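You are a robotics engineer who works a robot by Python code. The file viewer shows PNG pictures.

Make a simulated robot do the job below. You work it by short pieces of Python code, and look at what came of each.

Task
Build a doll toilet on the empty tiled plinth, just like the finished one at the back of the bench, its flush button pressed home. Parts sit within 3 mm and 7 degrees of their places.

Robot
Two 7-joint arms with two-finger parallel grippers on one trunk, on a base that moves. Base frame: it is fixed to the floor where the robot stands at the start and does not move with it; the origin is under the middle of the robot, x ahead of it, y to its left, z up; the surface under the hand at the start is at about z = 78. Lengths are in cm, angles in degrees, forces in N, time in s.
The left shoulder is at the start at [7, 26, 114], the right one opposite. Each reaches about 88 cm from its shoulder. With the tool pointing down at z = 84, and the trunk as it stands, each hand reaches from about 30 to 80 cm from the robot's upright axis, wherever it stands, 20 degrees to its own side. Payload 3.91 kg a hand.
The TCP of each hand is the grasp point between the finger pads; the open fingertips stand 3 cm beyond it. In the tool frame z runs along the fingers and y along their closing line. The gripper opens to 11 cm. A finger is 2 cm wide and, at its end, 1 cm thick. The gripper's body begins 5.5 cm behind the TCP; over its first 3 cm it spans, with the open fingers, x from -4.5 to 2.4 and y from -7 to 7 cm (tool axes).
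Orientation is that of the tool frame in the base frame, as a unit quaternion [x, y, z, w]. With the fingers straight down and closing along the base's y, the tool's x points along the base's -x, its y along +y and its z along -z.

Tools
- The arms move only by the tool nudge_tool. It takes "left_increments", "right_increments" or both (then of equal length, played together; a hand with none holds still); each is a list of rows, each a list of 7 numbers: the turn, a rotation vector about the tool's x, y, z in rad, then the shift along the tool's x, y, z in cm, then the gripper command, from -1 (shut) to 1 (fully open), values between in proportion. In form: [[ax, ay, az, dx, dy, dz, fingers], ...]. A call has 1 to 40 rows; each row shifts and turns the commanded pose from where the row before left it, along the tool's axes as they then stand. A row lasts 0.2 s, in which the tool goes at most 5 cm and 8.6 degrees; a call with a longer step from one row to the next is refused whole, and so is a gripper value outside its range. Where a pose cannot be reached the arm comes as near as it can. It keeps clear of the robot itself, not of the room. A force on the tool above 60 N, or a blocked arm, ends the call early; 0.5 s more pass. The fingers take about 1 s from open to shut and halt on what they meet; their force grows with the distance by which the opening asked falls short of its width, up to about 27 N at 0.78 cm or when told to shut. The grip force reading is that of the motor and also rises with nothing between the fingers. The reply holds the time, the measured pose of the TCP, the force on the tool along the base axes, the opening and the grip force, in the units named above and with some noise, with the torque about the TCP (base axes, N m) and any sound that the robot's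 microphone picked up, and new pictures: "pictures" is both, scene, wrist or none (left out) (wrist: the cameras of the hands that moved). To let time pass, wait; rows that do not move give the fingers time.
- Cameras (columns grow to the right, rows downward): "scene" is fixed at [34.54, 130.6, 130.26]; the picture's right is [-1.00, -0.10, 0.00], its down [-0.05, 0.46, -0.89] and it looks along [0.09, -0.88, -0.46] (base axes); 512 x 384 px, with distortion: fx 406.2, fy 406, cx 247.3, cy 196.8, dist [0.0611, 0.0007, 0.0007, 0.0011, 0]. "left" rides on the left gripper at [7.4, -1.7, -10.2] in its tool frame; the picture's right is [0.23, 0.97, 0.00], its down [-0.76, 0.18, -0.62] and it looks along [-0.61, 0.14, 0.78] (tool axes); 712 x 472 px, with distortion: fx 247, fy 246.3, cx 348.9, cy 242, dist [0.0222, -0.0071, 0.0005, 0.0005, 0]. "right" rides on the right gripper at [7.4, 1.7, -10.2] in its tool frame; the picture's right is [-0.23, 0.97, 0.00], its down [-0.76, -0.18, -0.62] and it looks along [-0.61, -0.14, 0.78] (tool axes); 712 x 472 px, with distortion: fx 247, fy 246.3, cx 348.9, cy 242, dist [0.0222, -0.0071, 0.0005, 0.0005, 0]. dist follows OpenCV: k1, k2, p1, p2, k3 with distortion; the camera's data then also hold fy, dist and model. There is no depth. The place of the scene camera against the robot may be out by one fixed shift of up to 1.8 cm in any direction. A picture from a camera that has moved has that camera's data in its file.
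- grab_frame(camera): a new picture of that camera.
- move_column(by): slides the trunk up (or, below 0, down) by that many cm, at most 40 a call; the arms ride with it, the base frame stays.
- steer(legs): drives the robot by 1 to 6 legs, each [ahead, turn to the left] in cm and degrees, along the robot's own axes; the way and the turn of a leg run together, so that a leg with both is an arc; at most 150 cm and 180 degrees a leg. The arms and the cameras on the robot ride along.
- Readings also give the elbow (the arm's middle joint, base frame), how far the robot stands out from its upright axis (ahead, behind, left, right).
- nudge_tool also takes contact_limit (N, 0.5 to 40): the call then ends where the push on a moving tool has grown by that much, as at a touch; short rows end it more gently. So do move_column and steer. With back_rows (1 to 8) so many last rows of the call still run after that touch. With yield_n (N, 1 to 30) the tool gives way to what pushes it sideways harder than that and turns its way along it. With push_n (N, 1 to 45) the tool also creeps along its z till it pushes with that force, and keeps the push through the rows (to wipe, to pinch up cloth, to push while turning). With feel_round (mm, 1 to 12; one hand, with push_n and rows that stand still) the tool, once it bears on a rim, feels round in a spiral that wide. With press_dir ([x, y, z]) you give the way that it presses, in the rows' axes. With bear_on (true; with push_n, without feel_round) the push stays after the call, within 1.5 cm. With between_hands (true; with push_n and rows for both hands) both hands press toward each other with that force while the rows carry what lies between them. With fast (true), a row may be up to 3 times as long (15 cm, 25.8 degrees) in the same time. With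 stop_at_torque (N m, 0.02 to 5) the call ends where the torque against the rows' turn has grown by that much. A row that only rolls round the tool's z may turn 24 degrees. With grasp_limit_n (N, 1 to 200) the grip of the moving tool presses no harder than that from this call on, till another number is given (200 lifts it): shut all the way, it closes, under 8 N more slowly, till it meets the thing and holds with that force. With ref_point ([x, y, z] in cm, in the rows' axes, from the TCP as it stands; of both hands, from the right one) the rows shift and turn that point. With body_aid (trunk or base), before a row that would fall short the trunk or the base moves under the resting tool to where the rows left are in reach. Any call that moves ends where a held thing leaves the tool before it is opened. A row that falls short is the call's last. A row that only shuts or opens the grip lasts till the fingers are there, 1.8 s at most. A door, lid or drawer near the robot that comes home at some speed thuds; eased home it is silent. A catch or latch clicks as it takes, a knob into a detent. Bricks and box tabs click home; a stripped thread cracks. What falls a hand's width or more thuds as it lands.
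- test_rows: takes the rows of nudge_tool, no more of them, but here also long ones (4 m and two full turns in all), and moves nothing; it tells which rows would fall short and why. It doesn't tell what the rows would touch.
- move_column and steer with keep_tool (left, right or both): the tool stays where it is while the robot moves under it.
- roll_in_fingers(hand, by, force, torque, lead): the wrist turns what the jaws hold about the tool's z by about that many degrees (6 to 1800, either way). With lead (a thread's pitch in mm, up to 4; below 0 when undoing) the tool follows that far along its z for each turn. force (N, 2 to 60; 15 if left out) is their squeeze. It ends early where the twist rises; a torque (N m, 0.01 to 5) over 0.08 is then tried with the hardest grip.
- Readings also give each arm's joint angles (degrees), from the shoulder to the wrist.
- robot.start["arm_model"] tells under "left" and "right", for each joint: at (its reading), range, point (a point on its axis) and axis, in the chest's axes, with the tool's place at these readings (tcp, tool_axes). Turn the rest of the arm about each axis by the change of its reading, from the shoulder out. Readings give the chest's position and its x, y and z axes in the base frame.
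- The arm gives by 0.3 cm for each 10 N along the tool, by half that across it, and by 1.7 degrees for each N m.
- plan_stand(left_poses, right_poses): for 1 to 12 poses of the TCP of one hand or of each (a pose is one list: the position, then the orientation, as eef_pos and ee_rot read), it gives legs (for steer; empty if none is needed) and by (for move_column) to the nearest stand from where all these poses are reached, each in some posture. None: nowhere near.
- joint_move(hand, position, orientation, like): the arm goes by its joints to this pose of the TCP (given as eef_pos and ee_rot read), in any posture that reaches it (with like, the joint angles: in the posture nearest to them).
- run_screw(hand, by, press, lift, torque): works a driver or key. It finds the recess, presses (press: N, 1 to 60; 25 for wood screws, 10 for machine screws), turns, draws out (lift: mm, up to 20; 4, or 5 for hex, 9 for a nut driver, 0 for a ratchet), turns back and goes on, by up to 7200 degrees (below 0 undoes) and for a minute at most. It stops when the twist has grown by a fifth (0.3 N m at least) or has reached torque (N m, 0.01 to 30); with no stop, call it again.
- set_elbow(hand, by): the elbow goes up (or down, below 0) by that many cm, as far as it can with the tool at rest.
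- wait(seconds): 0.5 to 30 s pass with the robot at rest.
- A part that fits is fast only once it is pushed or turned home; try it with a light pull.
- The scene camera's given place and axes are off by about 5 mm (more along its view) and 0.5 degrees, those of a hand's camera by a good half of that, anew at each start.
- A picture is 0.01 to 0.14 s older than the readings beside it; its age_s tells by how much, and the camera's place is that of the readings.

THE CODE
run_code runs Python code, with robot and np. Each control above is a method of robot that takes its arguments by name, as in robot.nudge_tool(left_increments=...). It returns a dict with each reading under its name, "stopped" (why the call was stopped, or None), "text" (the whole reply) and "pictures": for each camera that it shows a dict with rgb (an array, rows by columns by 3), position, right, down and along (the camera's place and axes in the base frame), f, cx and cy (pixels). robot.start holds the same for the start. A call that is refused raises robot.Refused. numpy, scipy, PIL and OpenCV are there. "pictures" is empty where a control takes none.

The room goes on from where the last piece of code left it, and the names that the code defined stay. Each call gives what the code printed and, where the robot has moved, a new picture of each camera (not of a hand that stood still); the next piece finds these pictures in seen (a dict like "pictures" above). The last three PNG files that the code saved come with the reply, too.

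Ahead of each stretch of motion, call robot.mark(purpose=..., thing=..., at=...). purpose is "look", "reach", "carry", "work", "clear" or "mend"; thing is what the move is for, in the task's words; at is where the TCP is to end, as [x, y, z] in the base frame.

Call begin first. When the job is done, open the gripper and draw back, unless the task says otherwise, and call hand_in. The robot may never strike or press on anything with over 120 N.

Request:
begin()

```text
The code runs in /workdir/runs/start0.
clock: 0.0
left_eef_pos: [22.99, 74.48, 100.05]
left_ee_rot: [0.0, 1.0, 0.0, 0.0]
left_contact_force: [-0.2, -0.3, 0.2]
left_moment: [0.01, -0.01, -0.01]
left_grip_width: 11.0
left_finger_force: 0.1
left_joint angles: [13.6, 123.3, -43.7, 89.8, -62.6, 32.4, 80.9]
left_elbow: [4.72, 58.91, 133.01]
right_eef_pos: [31.69, 1.57, 111.57]
right_ee_rot: [0.0, 1.0, 0.001, -0.001]
right_contact_force: [-1.1, -0.4, 0.9]
right_moment: [-0.01, 0.01, 0.06]
right_grip_width: 10.99
right_finger_force: 0.1
right_joint angles: [131.5, 0.5, -82.3, 116.7, -74.5, 39.7, -145.2]
right_elbow: [35.01, -23.38, 139.56]
trunk travel left (down, up): [-65.0, 29.0]
robot x, y, heading: [-0.09, -0.28, 0.1]
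stands out: [43.3, 28.4, 81.4, 32.3]
chest position: [0.01, 0.02, 114.13]
chest axes: [[1.0, 0.0, -0.0001], [0.0, 1.0, -0.0003], [0.0001, 0.0003, 1.0]]
at 0 s; pictures: scene, right, left
```

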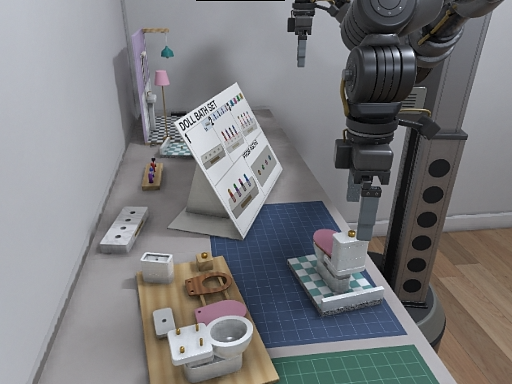

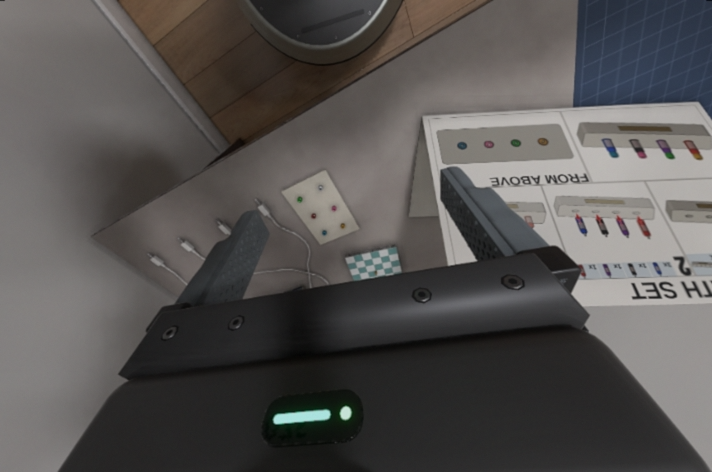

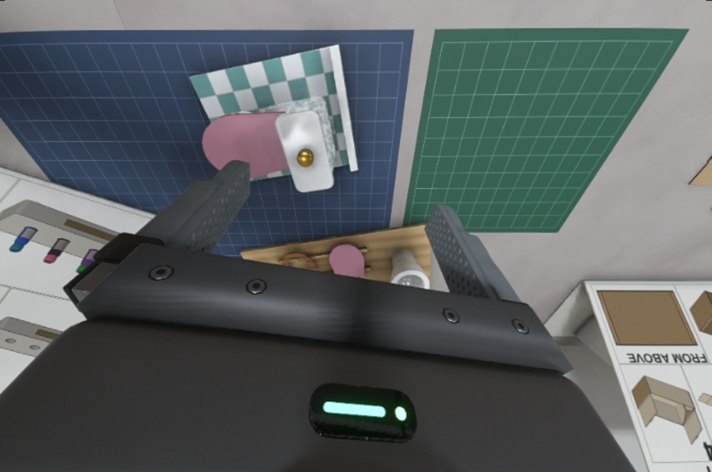

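```python
import cv2, os
from PIL import Image
print(robot.start.keys())
for k,v in robot.start['pictures'].items():
    print(k, {a:(b if a!='rgb' else b.shape) for a,b in v.items()})
print(robot.start['arm_model'])
print(robot.start['text'])
def sv(img,name,box=None,s=3):
    im=Image.fromarray(img)
    if box: im=im.crop(box)
    im=im.resize((int(im.width*s),int(im.height*s)),Image.LANCZOS)
    im.save(name)
P0=robot.start['pictures']
sv(P0['scene']['rgb'],'a.png',s=3)
sv(P0['scene']['rgb'],'b.png',(120,230,300,384),s=7)
sv(P0['scene']['rgb'],'c.png',(270,200,400,330),s=8)
```

```text
dict_keys(['stopped', 'text', 'clock', 'left_eef_pos', 'left_ee_rot', 'left_contact_force', 'left_moment', 'left_grip_width', 'left_finger_force', 'left_joint angles', 'left_elbow', 'right_eef_pos', 'right_ee_rot', 'right_contact_force', 'right_moment', 'right_grip_width', 'right_finger_force', 'right_joint angles', 'right_elbow', 'trunk travel left (down, up)', 'robot x, y, heading', 'stands out', 'chest position', 'chest axes', 'pictures', 'arm_model'])
scene {'position': array([ 34.54, 130.6 , 130.26]), 'right': array([-0.9951, -0.0989,  0.    ]), 'down': array([-0.0455,  0.4585, -0.8875]), 'along': array([ 0.0877, -0.8832, -0.4607]), 'f': 406.2, 'cx': 247.3, 'cy': 196.8, 'fy': 406.0, 'dist': array([0.0611, 0.0007, 0.0007, 0.0011, 0.    ]), 'model': 'radial', 'age_s': 0.019, 'rgb': (384, 512, 3)}
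right {'position': array([ 24.17,   3.16, 121.86]), 'right': array([0.2265, 0.974 , 0.002 ]), 'down': array([ 0.7612, -0.1783,  0.6235]), 'along': array([ 0.6077, -0.1396, -0.7818]), 'f': 247.0, 'cx': 348.9, 'cy': 242.0, 'fy': 246.3, 'dist': array([ 0.0222, -0.0071,  0.0005,  0.0005,  0.    ]), 'model': 'radial', 'age_s': 0.037, 'rgb': (472, 712, 3)}
left {'position': array([ 15.71,  72.69, 110.29]), 'right': array([-2.267e-01,  9.740e-01, -2.000e-04]), 'down': array([0.7635, 0.1778, 0.6209]), 'along': array([ 0.6048,  0.1407, -0.7838]), 'f': 247.0, 'cx': 348.9, 'cy': 242.0, 'fy': 246.3, 'dist': array([ 0.0222, -0.0071,  0.0005,  0.0005,  0.    ]), 'model': 'radial', 'age_s': 0.026, 'rgb': (472, 712, 3)}
{'left': {'at': [13.62, 123.29, -43.72, 89.77, -62.61, 32.37, 80.92], 'range': [[-66.0, 170.0], [-23.0, 147.0], [-147.0, 147.0], [2.0, 144.0], [-84.0, 84.0], [-115.0, 115.0], [-172.0, 172.0]], 'point': [[6.99, 18.74, 0.01], [6.99, 25.98, 0.02], [5.52, 35.47, 6.07], [4.7, 58.78, 19.0], [23.73, 70.25, 11.63], [23.07, 74.35, 5.08], [23.07, 74.35, -0.42]], 'axis': [[0.0, -1.0, -0.0003], [0.9719, -0.0001, 0.2355], [0.1293, -0.8357, -0.5337], [-0.5294, 0.3969, -0.7498], [0.1327, -0.8342, -0.5353], [-0.9875, -0.1574, 0.0004], [0.0004, 0.0001, 1.0]], 'slides': [False, False, False, False, False, False, False], 'tcp': [23.07, 74.35, -13.92], 'tool_axes': [[-1.0, 0.0005, 0.0004], [0.0005, 1.0, -0.0001], [-0.0004, -0.0001, -1.0]]}, 'right': {'at': [131.54, 0.49, -82.31, 116.75, -74.54, 39.71, -145.23], 'range': [[-66.0, 170.0], [-23.0, 147.0], [-147.0, 147.0], [2.0, 144.0], [-84.0, 84.0], [-115.0, 115.0], [-172.0, 172.0]], 'point': [[6.99, -18.81, 0.0], [6.99, -26.05, 0.0], [15.48, -26.15, 7.53], [35.05, -23.3, 25.42], [27.49, -1.32, 22.68], [31.56, 1.52, 16.72], [31.56, 1.53, 11.22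]], 'axis': [[0.0, -1.0, -0.0003], [0.6632, 0.0002, -0.7484], [0.7484, -0.0087, 0.6632], [-0.6581, -0.134, 0.7409], [0.6312, 0.4382, 0.6399], [-0.571, 0.821, 0.001], [0.0005, 0.0015, -1.0]], 'slides': [False, False, False, False, False, False, False], 'tcp': [31.56, 1.55, -2.28], 'tool_axes': [[-1.0, -0.0008, -0.0005], [-0.0008, 1.0, 0.0015], [0.0005, 0.0015, -1.0]]}}
clock: 0.0
left_eef_pos: [22.99, 74.48, 100.05]
left_ee_rot: [0.0, 1.0, 0.0, 0.0]
left_contact_force: [-0.2, -0.3, 0.2]
left_moment: [0.01, -0.01, -0.01]
left_grip_width: 11.0
left_finger_force: 0.1
left_joint angles: [13.6, 123.3, -43.7, 89.8, -62.6, 32.4, 80.9]
left_elbow: [4.72, 58.91, 133.01]
right_eef_pos: [31.69, 1.57, 111.57]
right_ee_rot: [0.0, 1.0, 0.001, -0.001]
right_contact_force: [-1.1, -0.4, 0.9]
right_moment: [-0.01, 0.01, 0.06]
right_grip_width: 10.99
right_finger_force: 0.1
right_joint angles: [131.5, 0.5, -82.3, 116.7, -74.5, 39.7, -145.2]
right_elbow: [35.01, -23.38, 139.56]
trunk travel left (down, up): [-65.0, 29.0]
robot x, y, heading: [-0.09, -0.28, 0.1]
stands out: [43.3, 28.4, 81.4, 32.3]
chest position: [0.01, 0.02, 114.13]
chest axes: [[1.0, 0.0, -0.0001], [0.0, 1.0, -0.0003], [0.0001, 0.0003, 1.0]]
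at 0 s; pictures: a.png, b.png, c.png
```

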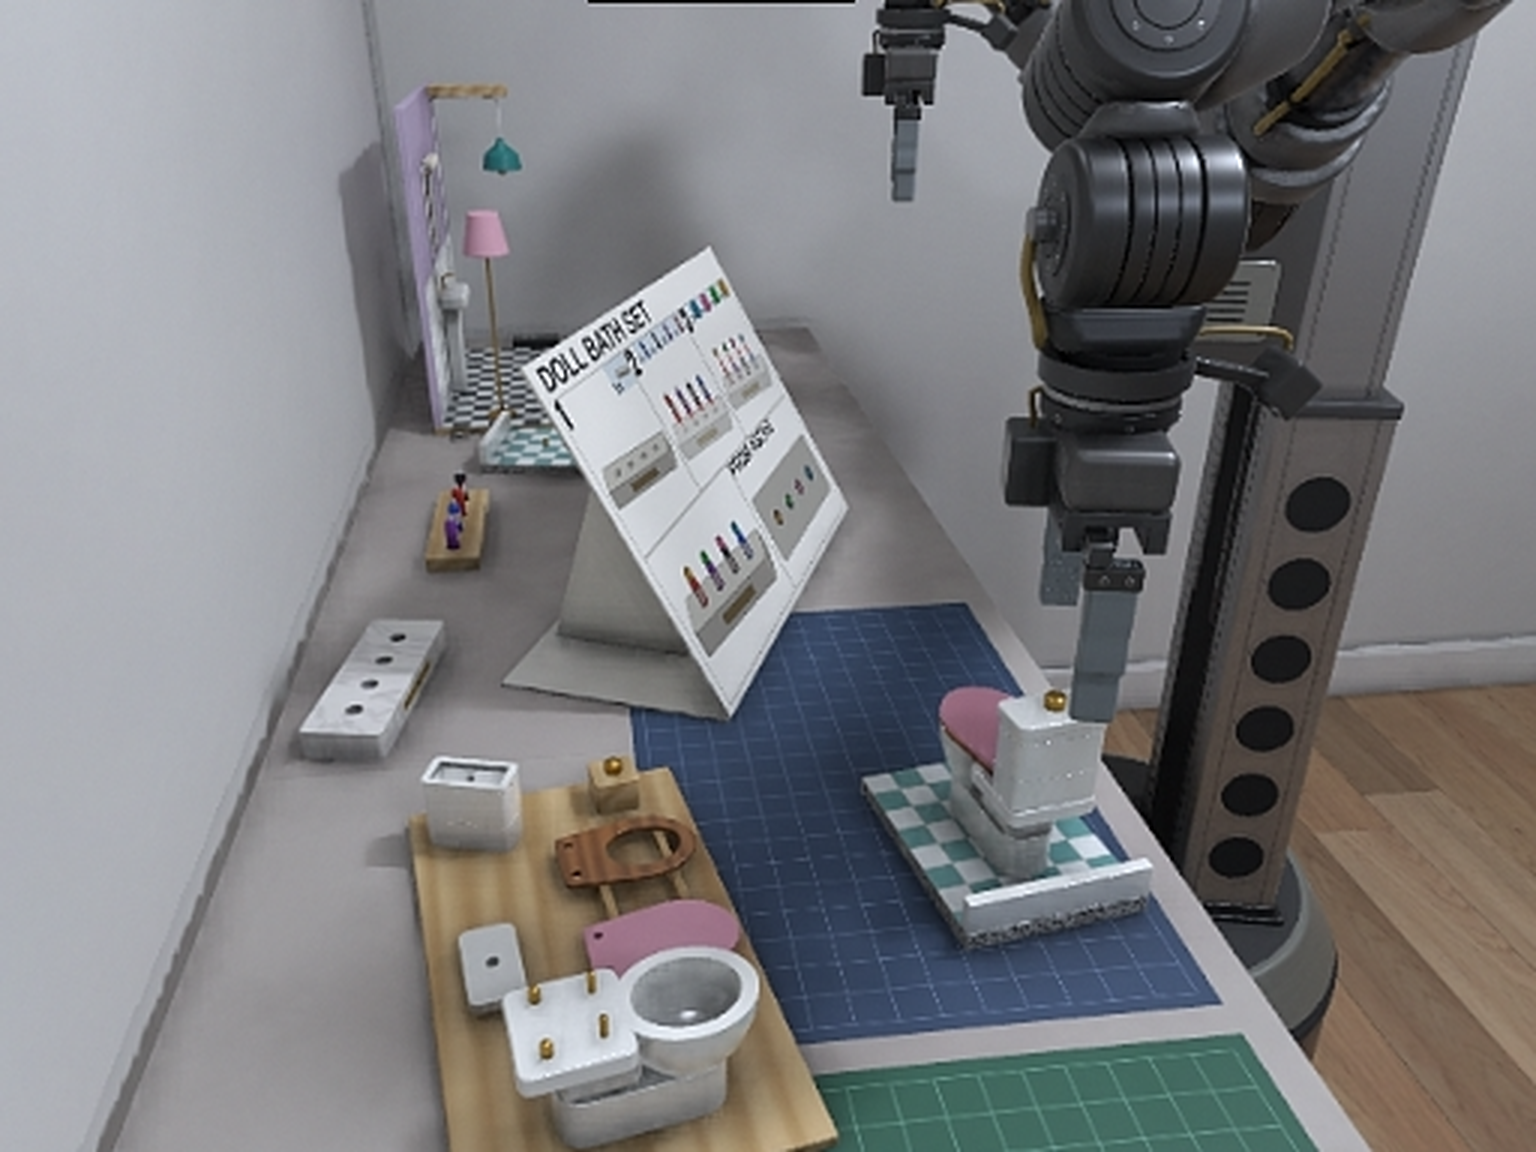

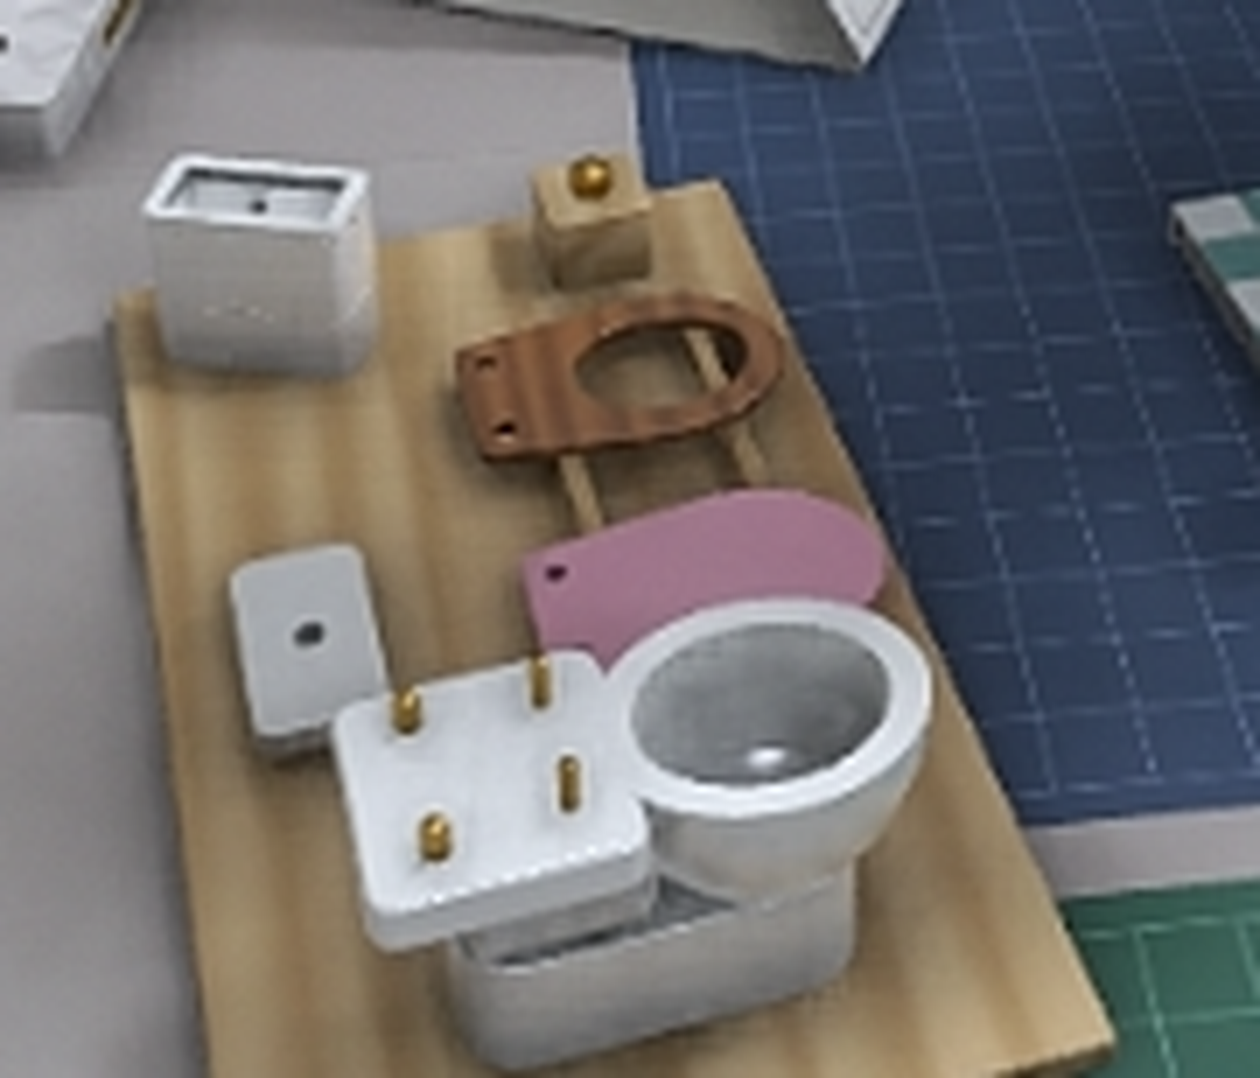

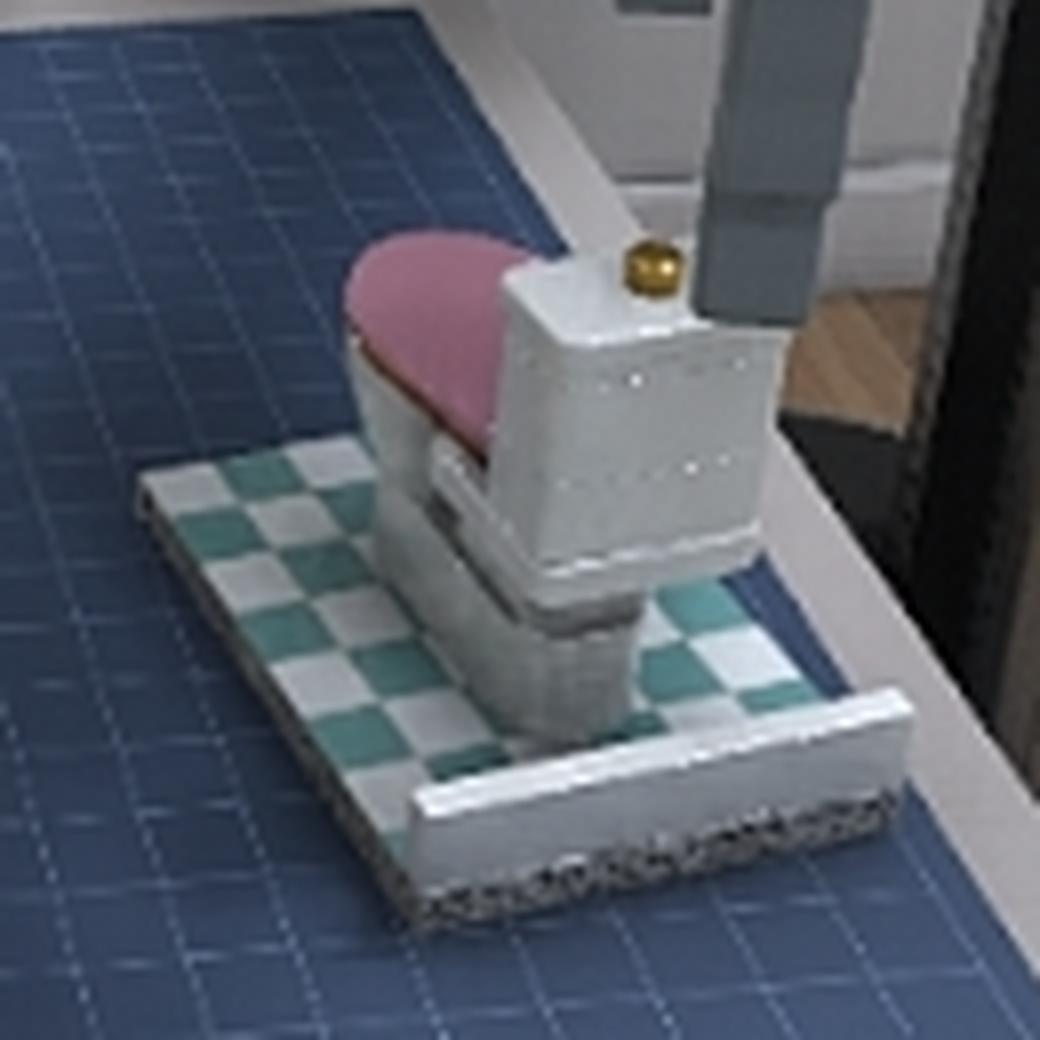

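```python
from scipy.spatial.transform import Rotation as Rot
def Kof(p): return np.array([[p['f'],0,p['cx']],[0,p['fy'],p['cy']],[0,0,1.]])
def Rof(p): 
    R=np.stack([p['right'],p['down'],p['along']],1)
    u,s,vt=np.linalg.svd(R); return u@vt
def ray(p,uv):
    n=cv2.undistortPoints(np.array(uv,float).reshape(-1,1,2),Kof(p),np.array(p['dist'],float)).reshape(-1,2)
    d=np.c_[n,np.ones(len(n))]@Rof(p).T
    return d/np.linalg.norm(d,axis=1)[:,None]
def bp(p,uv,z):
    d=ray(p,uv); o=np.array(p['position'])
    t=(np.array(z)-o[2])/d[:,2]
    return o+d*t[:,None]
def proj(p,X):
    X=np.array(X,float).reshape(-1,3)
    Xc=(X-np.array(p['position']))@Rof(p)
    uv,_=cv2.projectPoints(Xc,np.zeros(3),np.zeros(3),Kof(p),np.array(p['dist'],float))
    return uv.reshape(-1,2)
def tri(obs):
    A=np.zeros((3,3));b=np.zeros(3)
    for p,uv in obs:
        d=ray(p,uv)[0];M=np.eye(3)-np.outer(d,d);A+=M;b+=M@np.array(p['position'])
    X=np.linalg.solve(A,b)
    return X,[ (proj(p,X)[0]-np.array(uv)).round(1) for p,uv in obs]
np.set_printoptions(precision=2,suppress=True)
S=P0['scene'];L=P0['left'];Rr=P0['right']
print('finished plinth',bp(S,[(287,259),(321,316),(383,304)],78))
print('tray',bp(S,[(136,273),(223,256),(279,379)],79))
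print('empty plinth',bp(S,[(160,157),(190,156),(167,140)],78))
print('empty plinth R',bp(Rr,[(345,256),(396,247),(402,273),(350,281)],79))
print('card',bp(S,[(243,239),(283,170),(168,228)],78))
print('card top',tri([(S,(237,82)),(Rr,(447,305))]))
print('card bot',tri([(S,(283,170)),(Rr,(423,116))]))
print('bench edge',bp(S,[(270,110),(350,223),(455,384),(30,384),(125,150)],78))
print('button fin',tri([(S,(351.5,233.5)),(L,(305,157))]))
sv(S['rgb'],'a.png',(120,20,260,200),s=7)
sv(Rr['rgb'],'b.png',(230,150,460,310),s=6)
sv(L['rgb'],'c.png',(170,20,460,300),s=5)
```

```text
finished plinth [[33.12 58.5  78.  ]
 [26.95 74.83 78.  ]
 [15.48 70.49 78.  ]]
tray [[63.22 67.5  79.  ]
 [46.75 60.17 79.  ]
 [34.01 89.31 79.  ]]
empty plinth [[ 77.24   3.86  78.  ]
 [ 67.24   1.9   78.  ]
 [ 79.57 -13.3   78.  ]]
empty plinth R [[61.34 -6.32 79.  ]
 [61.31  5.52 79.  ]
 [70.01  6.02 79.  ]
 [69.91 -7.1  79.  ]]
card [[43.38 51.72 78.  ]
 [34.98 10.78 78.  ]
 [62.03 48.68 78.  ]]
card top (array([ 49.52,   8.77, 104.55]), [array([0.6, 1. ]), array([0.4, 3. ])])
card bot (array([35.2 , 12.61, 78.86]), [array([-0.7, -0.2]), array([ 0. , -1.7])])
bench edge [[ 42.63 -59.29  78.  ]
 [ 17.83  41.9   78.  ]
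 [  8.56  86.33  78.  ]
 [ 70.18  92.47  78.  ]
 [ 91.48  -1.34  78.  ]]
button fin (array([22.6 , 70.96, 92.94]), [array([1.3, 0.8]), array([-1.9,  3. ])])
at 0 s; pictures: a.png, b.png, c.png
```

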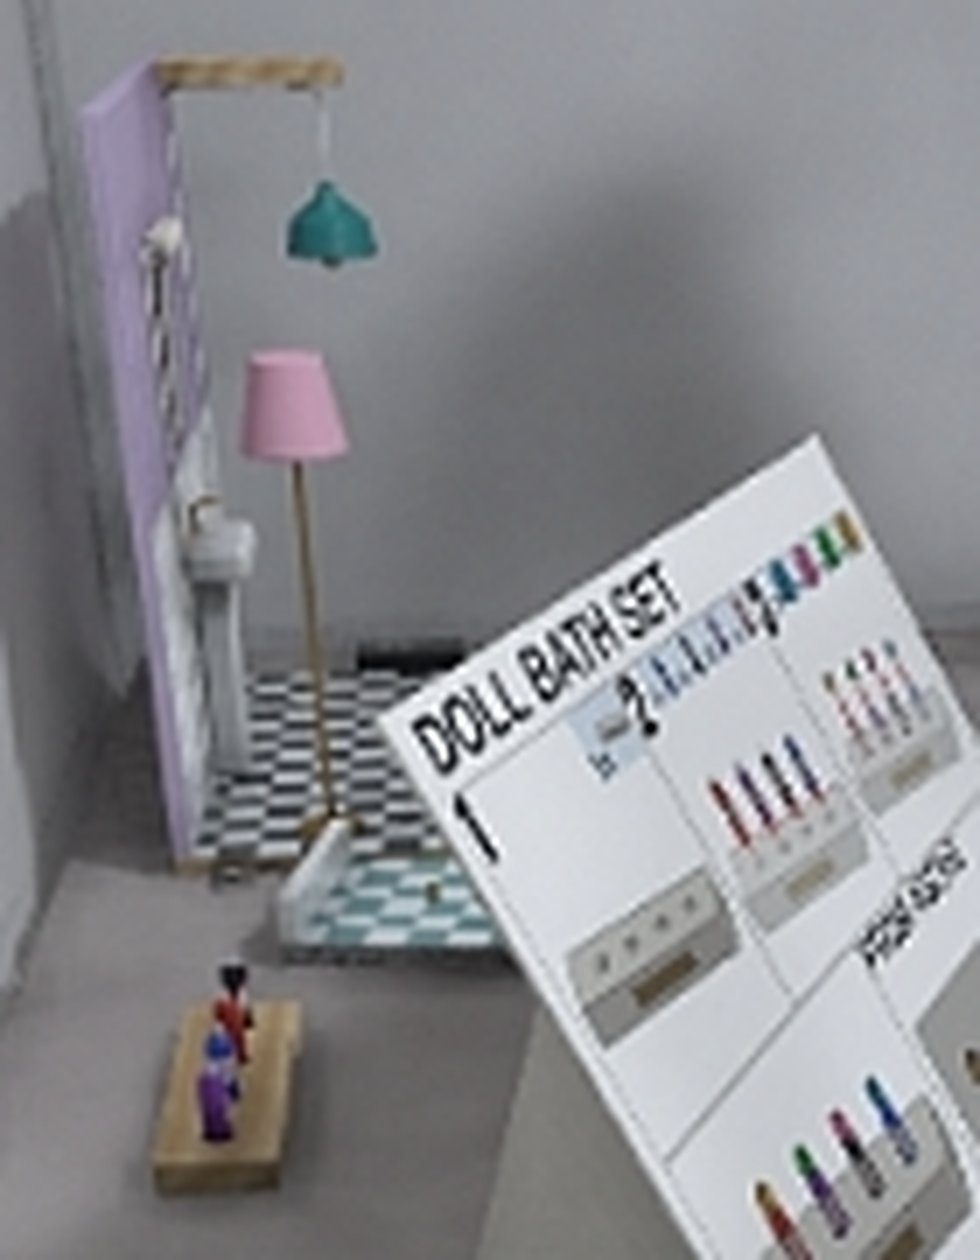

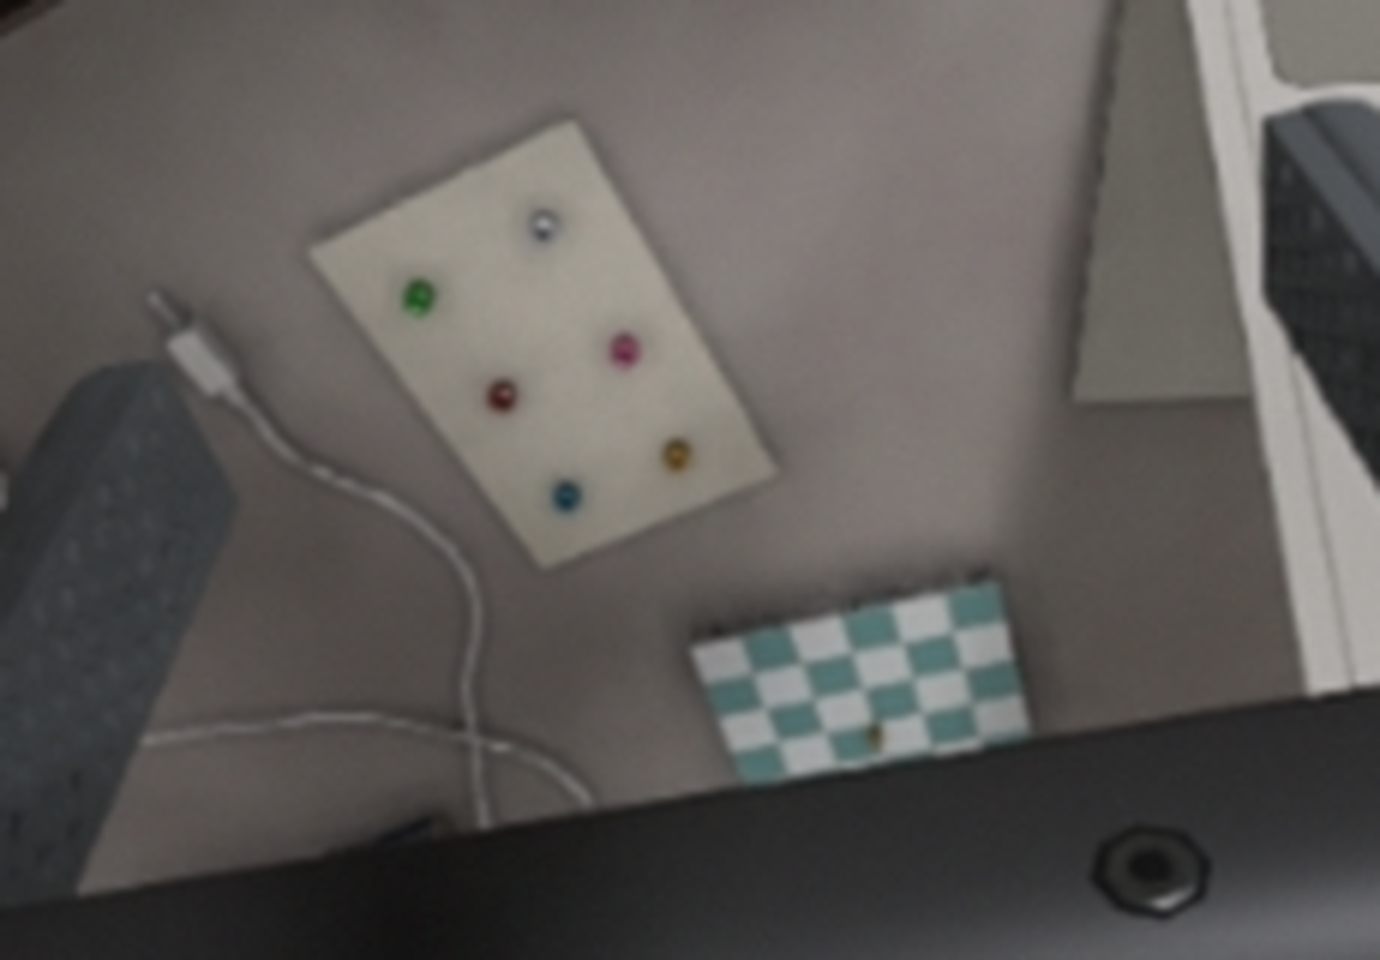

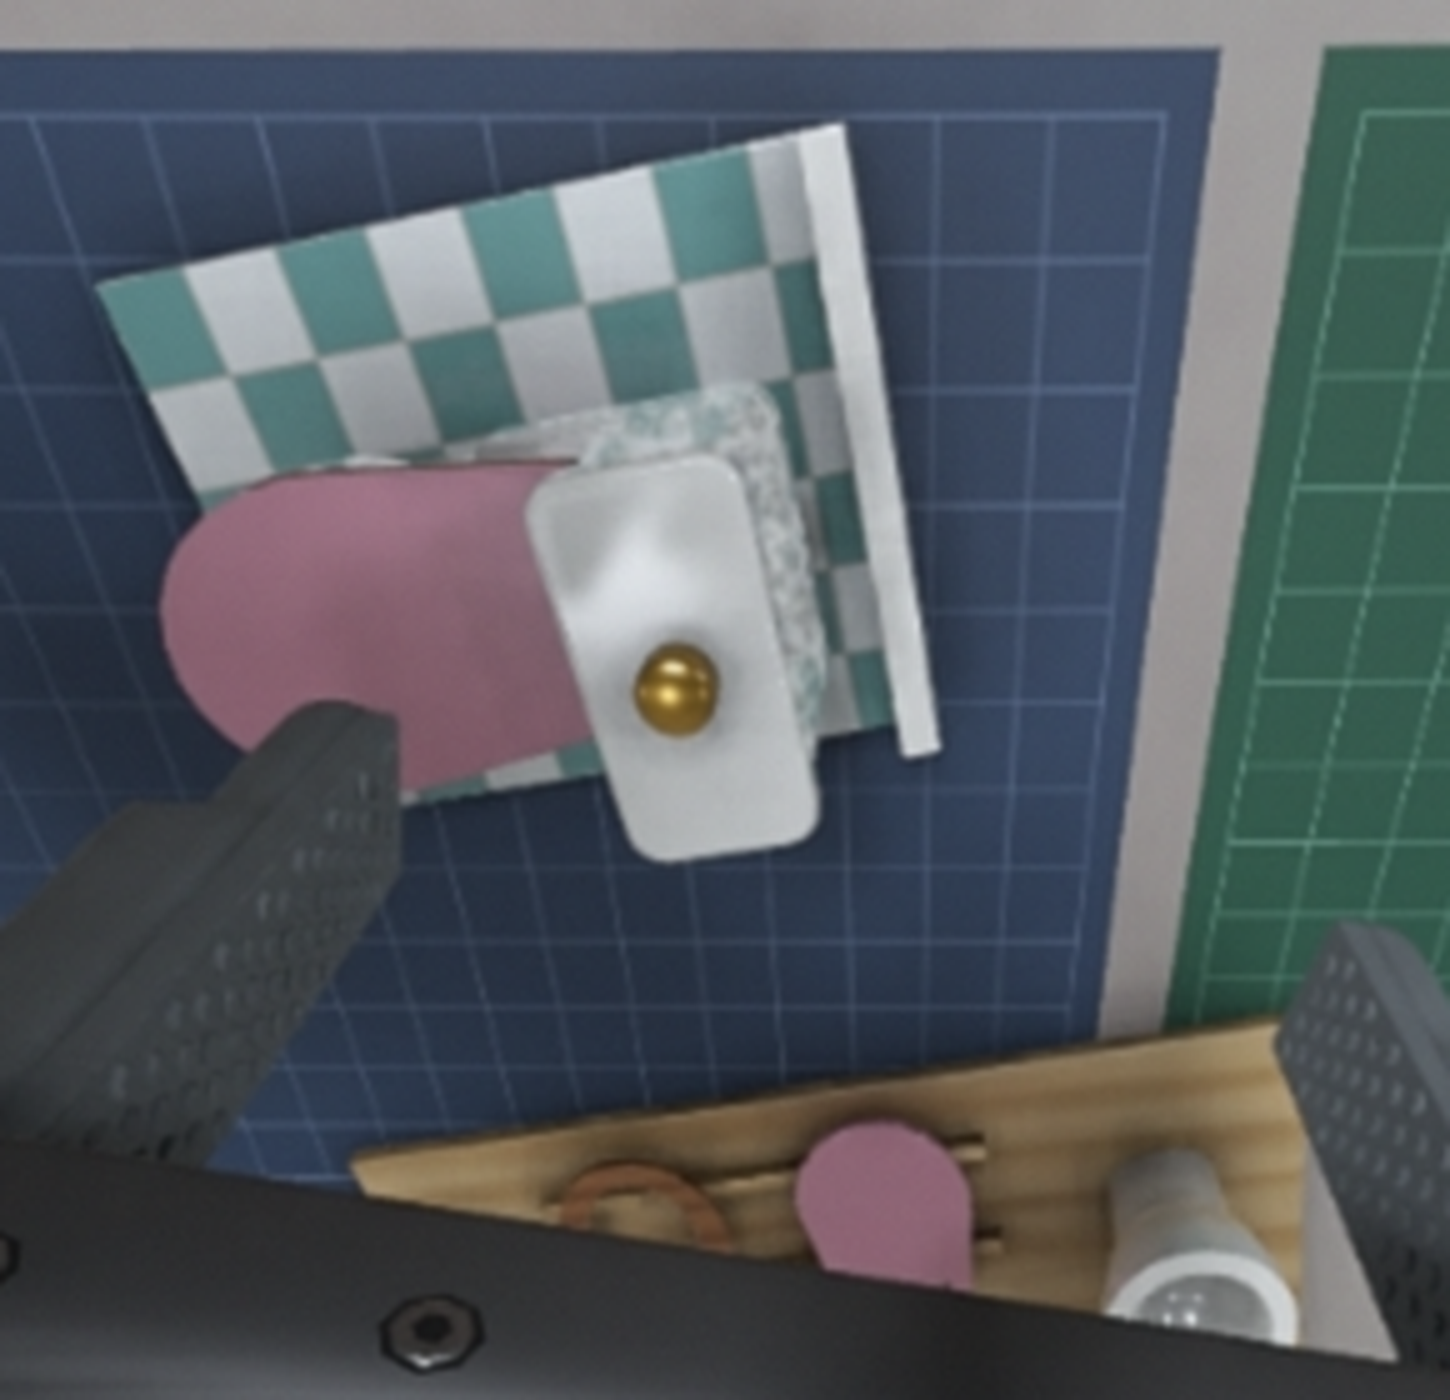

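```python
def ikmodel(side):
    m=robot.start['arm_model'][side]
    return {k:np.array(v,float) for k,v in m.items()}
AM={s:ikmodel(s) for s in('left','right')}
def fk(q,side='left'):
    m=AM[side];R=np.eye(3);t=np.zeros(3);pts=[];axs=[]
    for i in range(7):
        a=m['axis'][i]/np.linalg.norm(m['axis'][i]);p=m['point'][i]
        pts.append(R@p+t);axs.append(R@a)
        Ri=Rot.from_rotvec(a*np.radians(q[i]-m['at'][i])).as_matrix()
        t=R@(p-Ri@p)+t;R=R@Ri
    return R@m['tcp']+t,R@m['tool_axes'].T,np.array(pts),np.array(axs)
print(fk(np.zeros(7)))
def Rdown(yaw): return Rot.from_euler('z',yaw,degrees=True).as_matrix()@np.diag([-1.,1,-1])
print('bowl rim',tri([(S,(230,328.5)),(L,(410.5,283))]))
print('tray corner',tri([(S,(223,256)),(L,(240.5,251.5))]))
print('lid front',bp(S,[(246,310),(199.3,311.8)],81))
print('seat',bp(S,[(232,280),(189.5,281.5),(192,291)],81))
print('cistern',bp(S,[(157,258)],86), 'c lid',bp(S,[(164,320.5)],81),'button',bp(S,[(204.3,255.3)],83))
print('bowl',bp(S,[(229,329.5),(178,333),(182,351),(197,329.5),(201.3,344)],88))
print('lamp base',bp(S,[(167,138)],79.5))
for nm,uv in [('lamp top',(161,71)),('hang',(167,52)),('arm',(168,30))]:
    d=ray(S,uv)[0];o=S['position']
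    for y in(-12,-20,-30): print(nm,o+d*(y-o[1])/d[1])
print('base disc',bp(Rr,[(242,5),(270,40),(320,64),(370,45),(402,3)],20))
print('base disc',bp(Rr,[(242,5),(270,40),(320,64),(370,45),(402,3)],30))
print('bench edge R',bp(Rr,[(92,236),(240,150),(495,0)],78))
print('leg',bp(Rr,[(215,162),(243,145)],0))
print('card foot',bp(Rr,[(409,217),(418,130)],78))
sv(Rr['rgb'],'a.png',(60,0,520,260),s=3)
```

```text
(array([  6.99,  26.  , -87.78]), array([[-1.,  0., -0.],
       [ 0.,  1.,  0.],
       [ 0.,  0., -1.]]), array([[  6.99,  18.74,   0.01],
       [  6.99,  25.98,   0.02],
       [  6.99,  25.98, -11.33],
       [ 10.09,  25.99, -37.82],
       [  6.99,  26.  , -61.02],
       [  6.99,  25.99, -68.78],
       [  6.98,  26.  , -74.28]]), array([[ 0., -1., -0.],
       [ 1., -0.,  0.],
       [ 0., -0.,  1.],
       [-0., -1., -0.],
       [ 1., -0., -0.],
       [ 0., -1., -0.],
       [ 0., -0.,  1.]]))
bowl rim (array([40.89, 87.53, 85.7 ]), [array([3.1, 3.2]), array([-2.4,  3.5])])
tray corner (array([46.39, 60.95, 79.1 ]), [array([1.2, 1.9]), array([-1.8,  2.3])])
lid front [[40.   77.94 81.  ]
 [47.84 79.13 81.  ]]
seat [[43.43 70.31 81.  ]
 [51.29 71.51 81.  ]
 [50.24 74.07 81.  ]]
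cistern [[56.99 71.54 86.  ]] c lid [[53.23 81.63 81.  ]] button [[49.51 65.79 83.  ]]
bowl [[41.18 89.4  88.  ]
 [48.02 90.68 88.  ]
 [46.73 93.61 88.  ]
 [45.57 89.82 88.  ]
 [44.47 92.25 88.  ]]
lamp base [[ 78.88 -11.35  79.5 ]]
lamp top [ 78.84 -12.   103.58]
lamp top [ 81.33 -20.   102.08]
lamp top [ 84.43 -30.   100.21]
hang [ 76.1  -12.   109.84]
hang [ 78.43 -20.   108.69]
hang [ 81.34 -30.   107.26]
arm [ 75.07 -12.   116.67]
arm [ 77.34 -20.   115.91]
arm [ 80.18 -30.   114.96]
base disc [[  8.49 -25.48  20.  ]
 [ 17.74 -20.8   20.  ]
 [ 27.14  -7.21  20.  ]
 [ 26.09   9.83  20.  ]
 [ 18.76  20.68  20.  ]]
base disc [[ 10.03 -22.67  30.  ]
 [ 18.37 -18.44  30.  ]
 [ 26.85  -6.19  30.  ]
 [ 25.9    9.18  30.  ]
 [ 19.29  18.96  30.  ]]
bench edge R [[ 43.75 -59.1   78.  ]
 [ 33.92 -18.48  78.  ]
 [ 24.26  22.15  78.  ]]
leg [[ 53.88 -71.97   0.  ]
 [ 49.44 -54.41   0.  ]]
card foot [[54.58  9.13 78.  ]
 [37.63 11.9  78.  ]]
at 0 s; pictures: a.png
```

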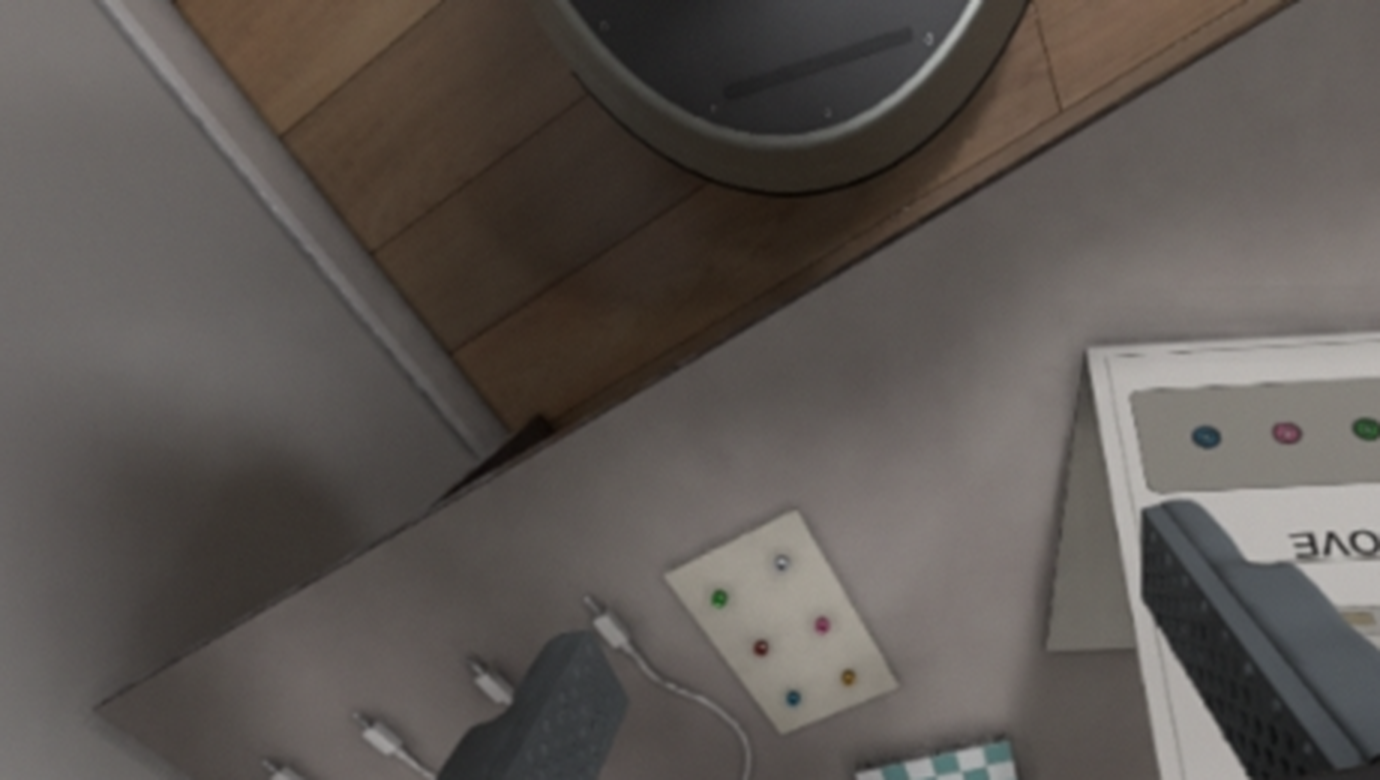

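```python
def quat(R): return Rot.from_matrix(R).as_quat()
def pose(p,yaw): return list(map(float,p))+list(map(float,quat(Rdown(yaw))))
PS=[((44,90,87),24),((47,71.5,83.5),20),((57,71.5,86),-5),((53,81.6,83),20),((49.5,65.8,86),20),((68,-0.5,88),-3),((73,-1,94),-3),((73,-1,102),-3),((44,90,102),24)]
r=robot.plan_stand(left_poses=[pose(*a) for a in PS]);print(r['text'])
from scipy.optimize import least_squares
def chest(stand):
    x,y,h,z=stand
    return np.array([x,y,z]),Rot.from_euler('z',h,degrees=True).as_matrix()
def ik(p,R,stand,q0,side='left',w=0.002):
    c,Rc=chest(stand);pl=Rc.T@(np.array(p)-c);Rl=Rc.T@R
    rg=AM[side]['range'];q0=np.clip(q0,rg[:,0]+1,rg[:,1]-1)
    def f(q):
        a,b,_,_=fk(q,side)
        return np.r_[a-pl,20*Rot.from_matrix(b@Rl.T).as_rotvec(),w*(q-q0)]
    s=least_squares(f,q0,bounds=(rg[:,0],rg[:,1]),max_nfev=60)
    pts=fk(s.x,side)[2]@Rc.T+c
    return s.x,np.linalg.norm(s.fun[:6]),pts
nv=np.array([0.974,0.228]);tv=np.array([-0.228,0.974])
q0=AM['left']['at']
for (n,t,h) in [(0,20,-45),(0,25,-60),(0,30,-77),(0,12,-30),(4,20,-45)]:
    xy=n*nv+t*tv;st=(xy[0],xy[1],h,118)
    print('stand',n,t,h)
    for p,yaw in PS:
        q,e,pts=ik(p,Rdown(yaw),st,q0)
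        print('  ',p,yaw,q.round(0),round(e,2),'elb',pts[3].round(0))
```

```text
legs: [[0.0, 45.0], [21.21, 0.0], [0.0, -60.0]]
by: 0.0
stand 0 20 -45
   (44, 90, 87) 24 [  73.  119. -129.   46.  -51.   41.   98.] 0.0 elb [ 31.  69. 121.]
   (47, 71.5, 83.5) 20 [  59.  124. -113.   96.  -40.   13.  128.] 0.0 elb [ 30.  68. 127.]
   (57, 71.5, 86) -5 [ 39. 113. -97.  80. -37.  26. 108.] 0.0 elb [ 38.  64. 127.]
   (53, 81.6, 83) 20 [  68.  112. -123.   58.  -44.   33.  113.] 0.0 elb [ 36.  67. 121.]
   (49.5, 65.8, 86) 20 [  46.  123. -100.  104.  -38.   11.  140.] 0.0 elb [ 33.  66. 130.]
   (68, -0.5, 88) -3 [-66. 147.  33.  80. -42.  24. 172.] 6.54 elb [ 54.  25. 129.]
   (73, -1, 94) -3 [-66. 147.  38.  70. -48.  28. 172.] 5.26 elb [ 54.  24. 129.]
   (73, -1, 102) -3 [-66. 147.  53.  62. -68.  26. 162.] 4.4 elb [ 54.  24. 130.]
   (44, 90, 102) 24 [  47.  125. -109.   47.  -60.   53.   93.] 0.0 elb [ 32.  66. 130.]
stand 0 25 -60
   (44, 90, 87) 24 [  81.  133. -139.   39.  -52.   44.   93.] 0.01 elb [ 33.  67. 119.]
   (47, 71.5, 83.5) 20 [  79.  144. -116.   92.  -57.    8.  118.] 0.0 elb [ 27.  68. 122.]
   (57, 71.5, 86) -5 [  68.  129. -115.   77.  -51.   22.   98.] 0.0 elb [ 37.  65. 125.]
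   (53, 81.6, 83) 20 [  86.  129. -125.   49.  -61.   26.   96.] 0.0 elb [ 36.  66. 118.]
   (49.5, 65.8, 86) 20 [  70.  140. -112.  103.  -53.    8.  132.] 0.0 elb [ 30.  67. 126.]
   (68, -0.5, 88) -3 [-66. 136.  30.  74. -50.  27. 172.] 3.5 elb [ 56.  21. 127.]
   (73, -1, 94) -3 [-66. 143.  23.  59. -50.  41. 172.] 0.95 elb [ 54.  17. 128.]
   (73, -1, 102) -3 [-64. 147.  27.  46. -68.  48. 158.] 0.02 elb [ 52.  15. 130.]
   (44, 90, 102) 24 [  59.  136. -129.   44.  -56.   57.   92.] 0.01 elb [ 33.  65. 130.]
stand 0 30 -77
   (44, 90, 87) 24 [  88.  147. -147.   25.  -54.   50.   87.] 1.18 elb [ 35.  63. 116.]
   (47, 71.5, 83.5) 20 [  64.  147. -147.   89.  -19.   22.  132.] 0.09 elb [ 35.  61. 129.]
   (57, 71.5, 86) -5 [  81.  146. -117.   66.  -63.   19.   85.] 0.0 elb [ 36.  62. 121.]
   (53, 81.6, 83) 20 [  89.  140. -141.   36.  -54.   40.   95.] 0.01 elb [ 39.  61. 116.]
   (49.5, 65.8, 86) 20 [  59.  147. -137.   99.  -24.   17.  138.] 0.0 elb [ 36.  60. 132.]
   (68, -0.5, 88) -3 [ 87.  69. -94.  63. -84.   2. 158.] 0.0 elb [ 57.  20. 117.]
   (73, -1, 94) -3 [ 104.   60. -120.   42.  -84.   17.  144.] 0.0 elb [ 55.  15. 122.]
   (73, -1, 102) -3 [-48. 130.   6.  58. -59.  47. 165.] 0.0 elb [ 53.  15. 132.]
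   (44, 90, 102) 24 [  70.  147. -147.   31.  -56.   65.   89.] 0.89 elb [ 35.  62. 126.]
stand 0 12 -30
   (44, 90, 87) 24 [  45.   99. -120.   37.  -27.   56.  116.] 0.01 elb [ 32.  65. 119.]
   (47, 71.5, 83.5) 20 [ 30. 110. -86.  88. -35.  19. 129.] 0.0 elb [ 31.  65. 127.]
   (57, 71.5, 86) -5 [  9. 100. -49.  65. -56.  25.  93.] 0.0 elb [ 36.  63. 122.]
   (53, 81.6, 83) 20 [-12.  93. -47.  41. -45.  43. 108.] 0.01 elb [ 37.  62. 118.]
   (49.5, 65.8, 86) 20 [ 26. 111. -73.  96. -44.  14. 135.] 0.0 elb [ 31.  64. 128.]
   (68, -0.5, 88) -3 [-66. 147.  41.  91. -36.  14. 172.] 10.25 elb [ 53.  32. 129.]
   (73, -1, 94) -3 [-66. 147.  47.  83. -43.  17. 172.] 9.9 elb [ 52.  31. 130.]
   (73, -1, 102) -3 [-66. 147.  60.  78. -59.  19. 166.] 8.69 elb [ 52.  31. 130.]
   (44, 90, 102) 24 [ 13. 109. -87.  35. -46.  68. 101.] 0.0 elb [ 33.  64. 127.]
stand 4 20 -45
   (44, 90, 87) 24 [  76.  128. -121.   54.  -58.   30.   92.] 0.0 elb [ 30.  71. 122.]
   (47, 71.5, 83.5) 20 [  63.  130. -115.  102.  -42.    8.  127.] 0.0 elb [ 30.  70. 127.]
   (57, 71.5, 86) -5 [  44.  118. -101.   90.  -37.   20.  109.] 0.0 elb [ 39.  66. 129.]
   (53, 81.6, 83) 20 [  71.  120. -120.   68.  -48.   25.  111.] 0.0 elb [ 36.  69. 122.]
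   (49.5, 65.8, 86) 20 [  48.  127. -104.  112.  -37.    6.  140.] 0.0 elb [ 34.  68. 131.]
   (68, -0.5, 88) -3 [-66. 147.  36.  83. -45.  23. 172.] 6.94 elb [ 58.  25. 129.]
   (73, -1, 94) -3 [-66. 147.  42.  74. -53.  26. 172.] 4.79 elb [ 58.  25. 129.]
   (73, -1, 102) -3 [-66. 147.  57.  68. -71.  24. 167.] 3.62 elb [ 58.  25. 130.]
   (44, 90, 102) 24 [  53.  132. -103.   56.  -67.   43.   89.] 0.0 elb [ 30.  69. 131.]
at 0 s; pictures: scene
```

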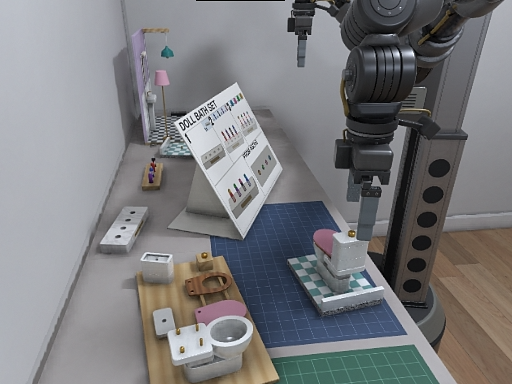

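```python
import time
def fkq(q,side='left'):
    # fast fk from zero posture (left)
    q=np.radians(q);c=np.cos(q);s=np.sin(q)
    R=np.eye(3);p=np.array([6.99,25.99,0.]);pts=[]
    def Ry(c,s): return np.array([[c,0,s],[0,1,0],[-s,0,c]])
    def Rx(c,s): return np.array([[1,0,0],[0,c,-s],[0,s,c]])
    def Rz(c,s): return np.array([[c,-s,0],[s,c,0],[0,0,1]])
    pts.append(p)
    R=Ry(c[0],-s[0])@Rx(c[1],s[1])@Rz(c[2],s[2]);p=p+R@[3.1,0,-37.83];pts.append(p)
    R=R@Ry(c[3],-s[3]);p=p+R@[-3.1,0,-23.2];pts.append(p)
    R=R@Rx(c[4],s[4]);p=p+R@[0,0,-7.76];pts.append(p)
    R=R@Ry(c[5],-s[5])@Rz(c[6],s[6]);p=p+R@[0,0,-19.0];pts.append(p)
    return p,R@np.diag([-1.,1,-1]),np.array(pts)
print(fkq(AM['left']['at']))
RG=AM['left']['range']
def ik2(p,R,stand,q0,fix=None):
    c,Rc=chest(stand);pl=Rc.T@(np.array(p)-c);Rl=Rc.T@R
    q=np.array(q0,float);idx=[i for i in range(7) if i!=fix]
    def f(q):
        a,b,_=fkq(q);E=b@Rl.T
        return np.r_[a-pl,20*Rot.from_matrix(E).as_rotvec()]
    for it in range(40):
        e=f(q)
        if np.linalg.norm(e)<1e-3:break
        J=np.stack([(f(q+np.eye(7)[i]*0.01)-e)/0.01 for i in idx],1)
        dq=-J.T@np.linalg.solve(J@J.T+1e-4*np.eye(6),e)
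        dq*=min(1,20/np.abs(dq).max());q[idx]+=dq
    q=(q+180)%360-180
    return q,np.linalg.norm(f(q)),fkq(q)[2]@Rc.T+c
def margin(q): return np.minimum(q-RG[:,0],RG[:,1]-q).min()
def manifold(p,R,st,n=14,seed=0):
    rs=np.random.RandomState(seed);out=[]
    for k in range(n):
        q0=np.array([rs.uniform(0,120),rs.uniform(0,130),rs.uniform(-140,0),60,rs.uniform(-70,0),rs.uniform(-70,50),rs.uniform(0,160)])
        q,e,pts=ik2(p,R,st,q0)
        if e<0.01 and margin(q)>0: out.append((pts[1][2],q,pts))
    out.sort(key=lambda a:a[0]);return out
t0=time.time()
for (n,t,h,z) in [(0,20,-45,118),(0,25,-77,122),(0,0,-77,122)]:
    xy=n*nv+t*tv;st=(xy[0],xy[1],h,z);print('stand',n,t,h)
    for p,yaw in [PS[5],PS[7]]:
        print(p)
        for zz,q,pts in manifold(p,Rdown(yaw),st): print('  ',q.round(0),round(margin(q)),pts[1].round(0),pts[2].round(0))
print(time.time()-t0)
```

```text
(array([ 23.06,  74.34, -13.96]), array([[-1.,  0., -0.],
       [ 0.,  1., -0.],
       [ 0., -0., -1.]]), array([[  6.99,  25.99,   0.  ],
       [  4.7 ,  58.79,  18.97],
       [ 23.73,  70.25,  11.6 ],
       [ 23.07,  74.35,   5.04],
       [ 23.06,  74.34, -13.96]]))
stand 0 20 -45
(68, -0.5, 88)
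(73, -1, 102)
stand 0 25 -77
(68, -0.5, 88)
   [ 64.  76. -70.  73. -83.  -4. 159.] 1 [ 59.  21. 118.] [ 69.  -0. 115.]
   [ 65.  76. -71.  73. -83.  -4. 160.] 1 [ 59.  21. 118.] [ 68.  -0. 115.]
   [ 75.  77. -85.  74. -79.  -1. 161.] 5 [ 59.  21. 119.] [ 68.  -0. 115.]
   [ 115.   72. -145.   80.  -60.   13.  171.] 1 [ 59.  19. 125.] [ 66.  -1. 115.]
(73, -1, 102)
   [-44. 116.  20.  66. -73.  27. 159.] 11 [ 57.  17. 133.] [ 70.  -2. 128.]
   [-43. 116.  19.  67. -72.  28. 159.] 12 [ 57.  17. 133.] [ 70.  -2. 128.]
   [-40. 119.   9.  70. -64.  33. 164.] 8 [ 56.  17. 134.] [ 69.  -2. 128.]
stand 0 0 -77
(68, -0.5, 88)
   [ 102.  116. -110.  108.  -83.   -8.  156.] 1 [ 58.  20. 118.] [ 69.  -0. 115.]
   [ 100.  116. -109.  108.  -81.   -7.  156.] 3 [ 58.  20. 119.] [ 69.  -0. 115.]
   [  93.  115. -107.  108.  -77.   -6.  157.] 7 [ 58.  20. 120.] [ 69.  -0. 115.]
   [  85.  114. -104.  109.  -71.   -4.  158.] 13 [ 59.  20. 122.] [ 69.  -0. 115.]
   [  75.  113. -101.  109.  -65.   -2.  159.] 13 [ 59.  19. 125.] [ 68.  -0. 115.]
   [ 65. 113. -96. 110. -59.  -1. 160.] 12 [ 60.  18. 127.] [ 68.  -0. 115.]
   [ 54. 113. -91. 111. -52.   1. 162.] 10 [ 60.  16. 129.] [ 68.  -1. 115.]
(73, -1, 102)
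   [ 51. 117. -64. 102. -78.  15. 154.] 6 [ 58.  17. 132.] [ 71.  -2. 129.]
   [ 18. 128. -63. 106. -43.  25. 163.] 9 [ 57.  11. 142.] [ 70.  -2. 128.]
   [ -1. 134. -68. 107. -17.  28. 172.] 0 [ 56.   4. 146.] [ 69.  -1. 128.]
0.9175534248352051
at 0 s; pictures: none, as the robot has not moved
```

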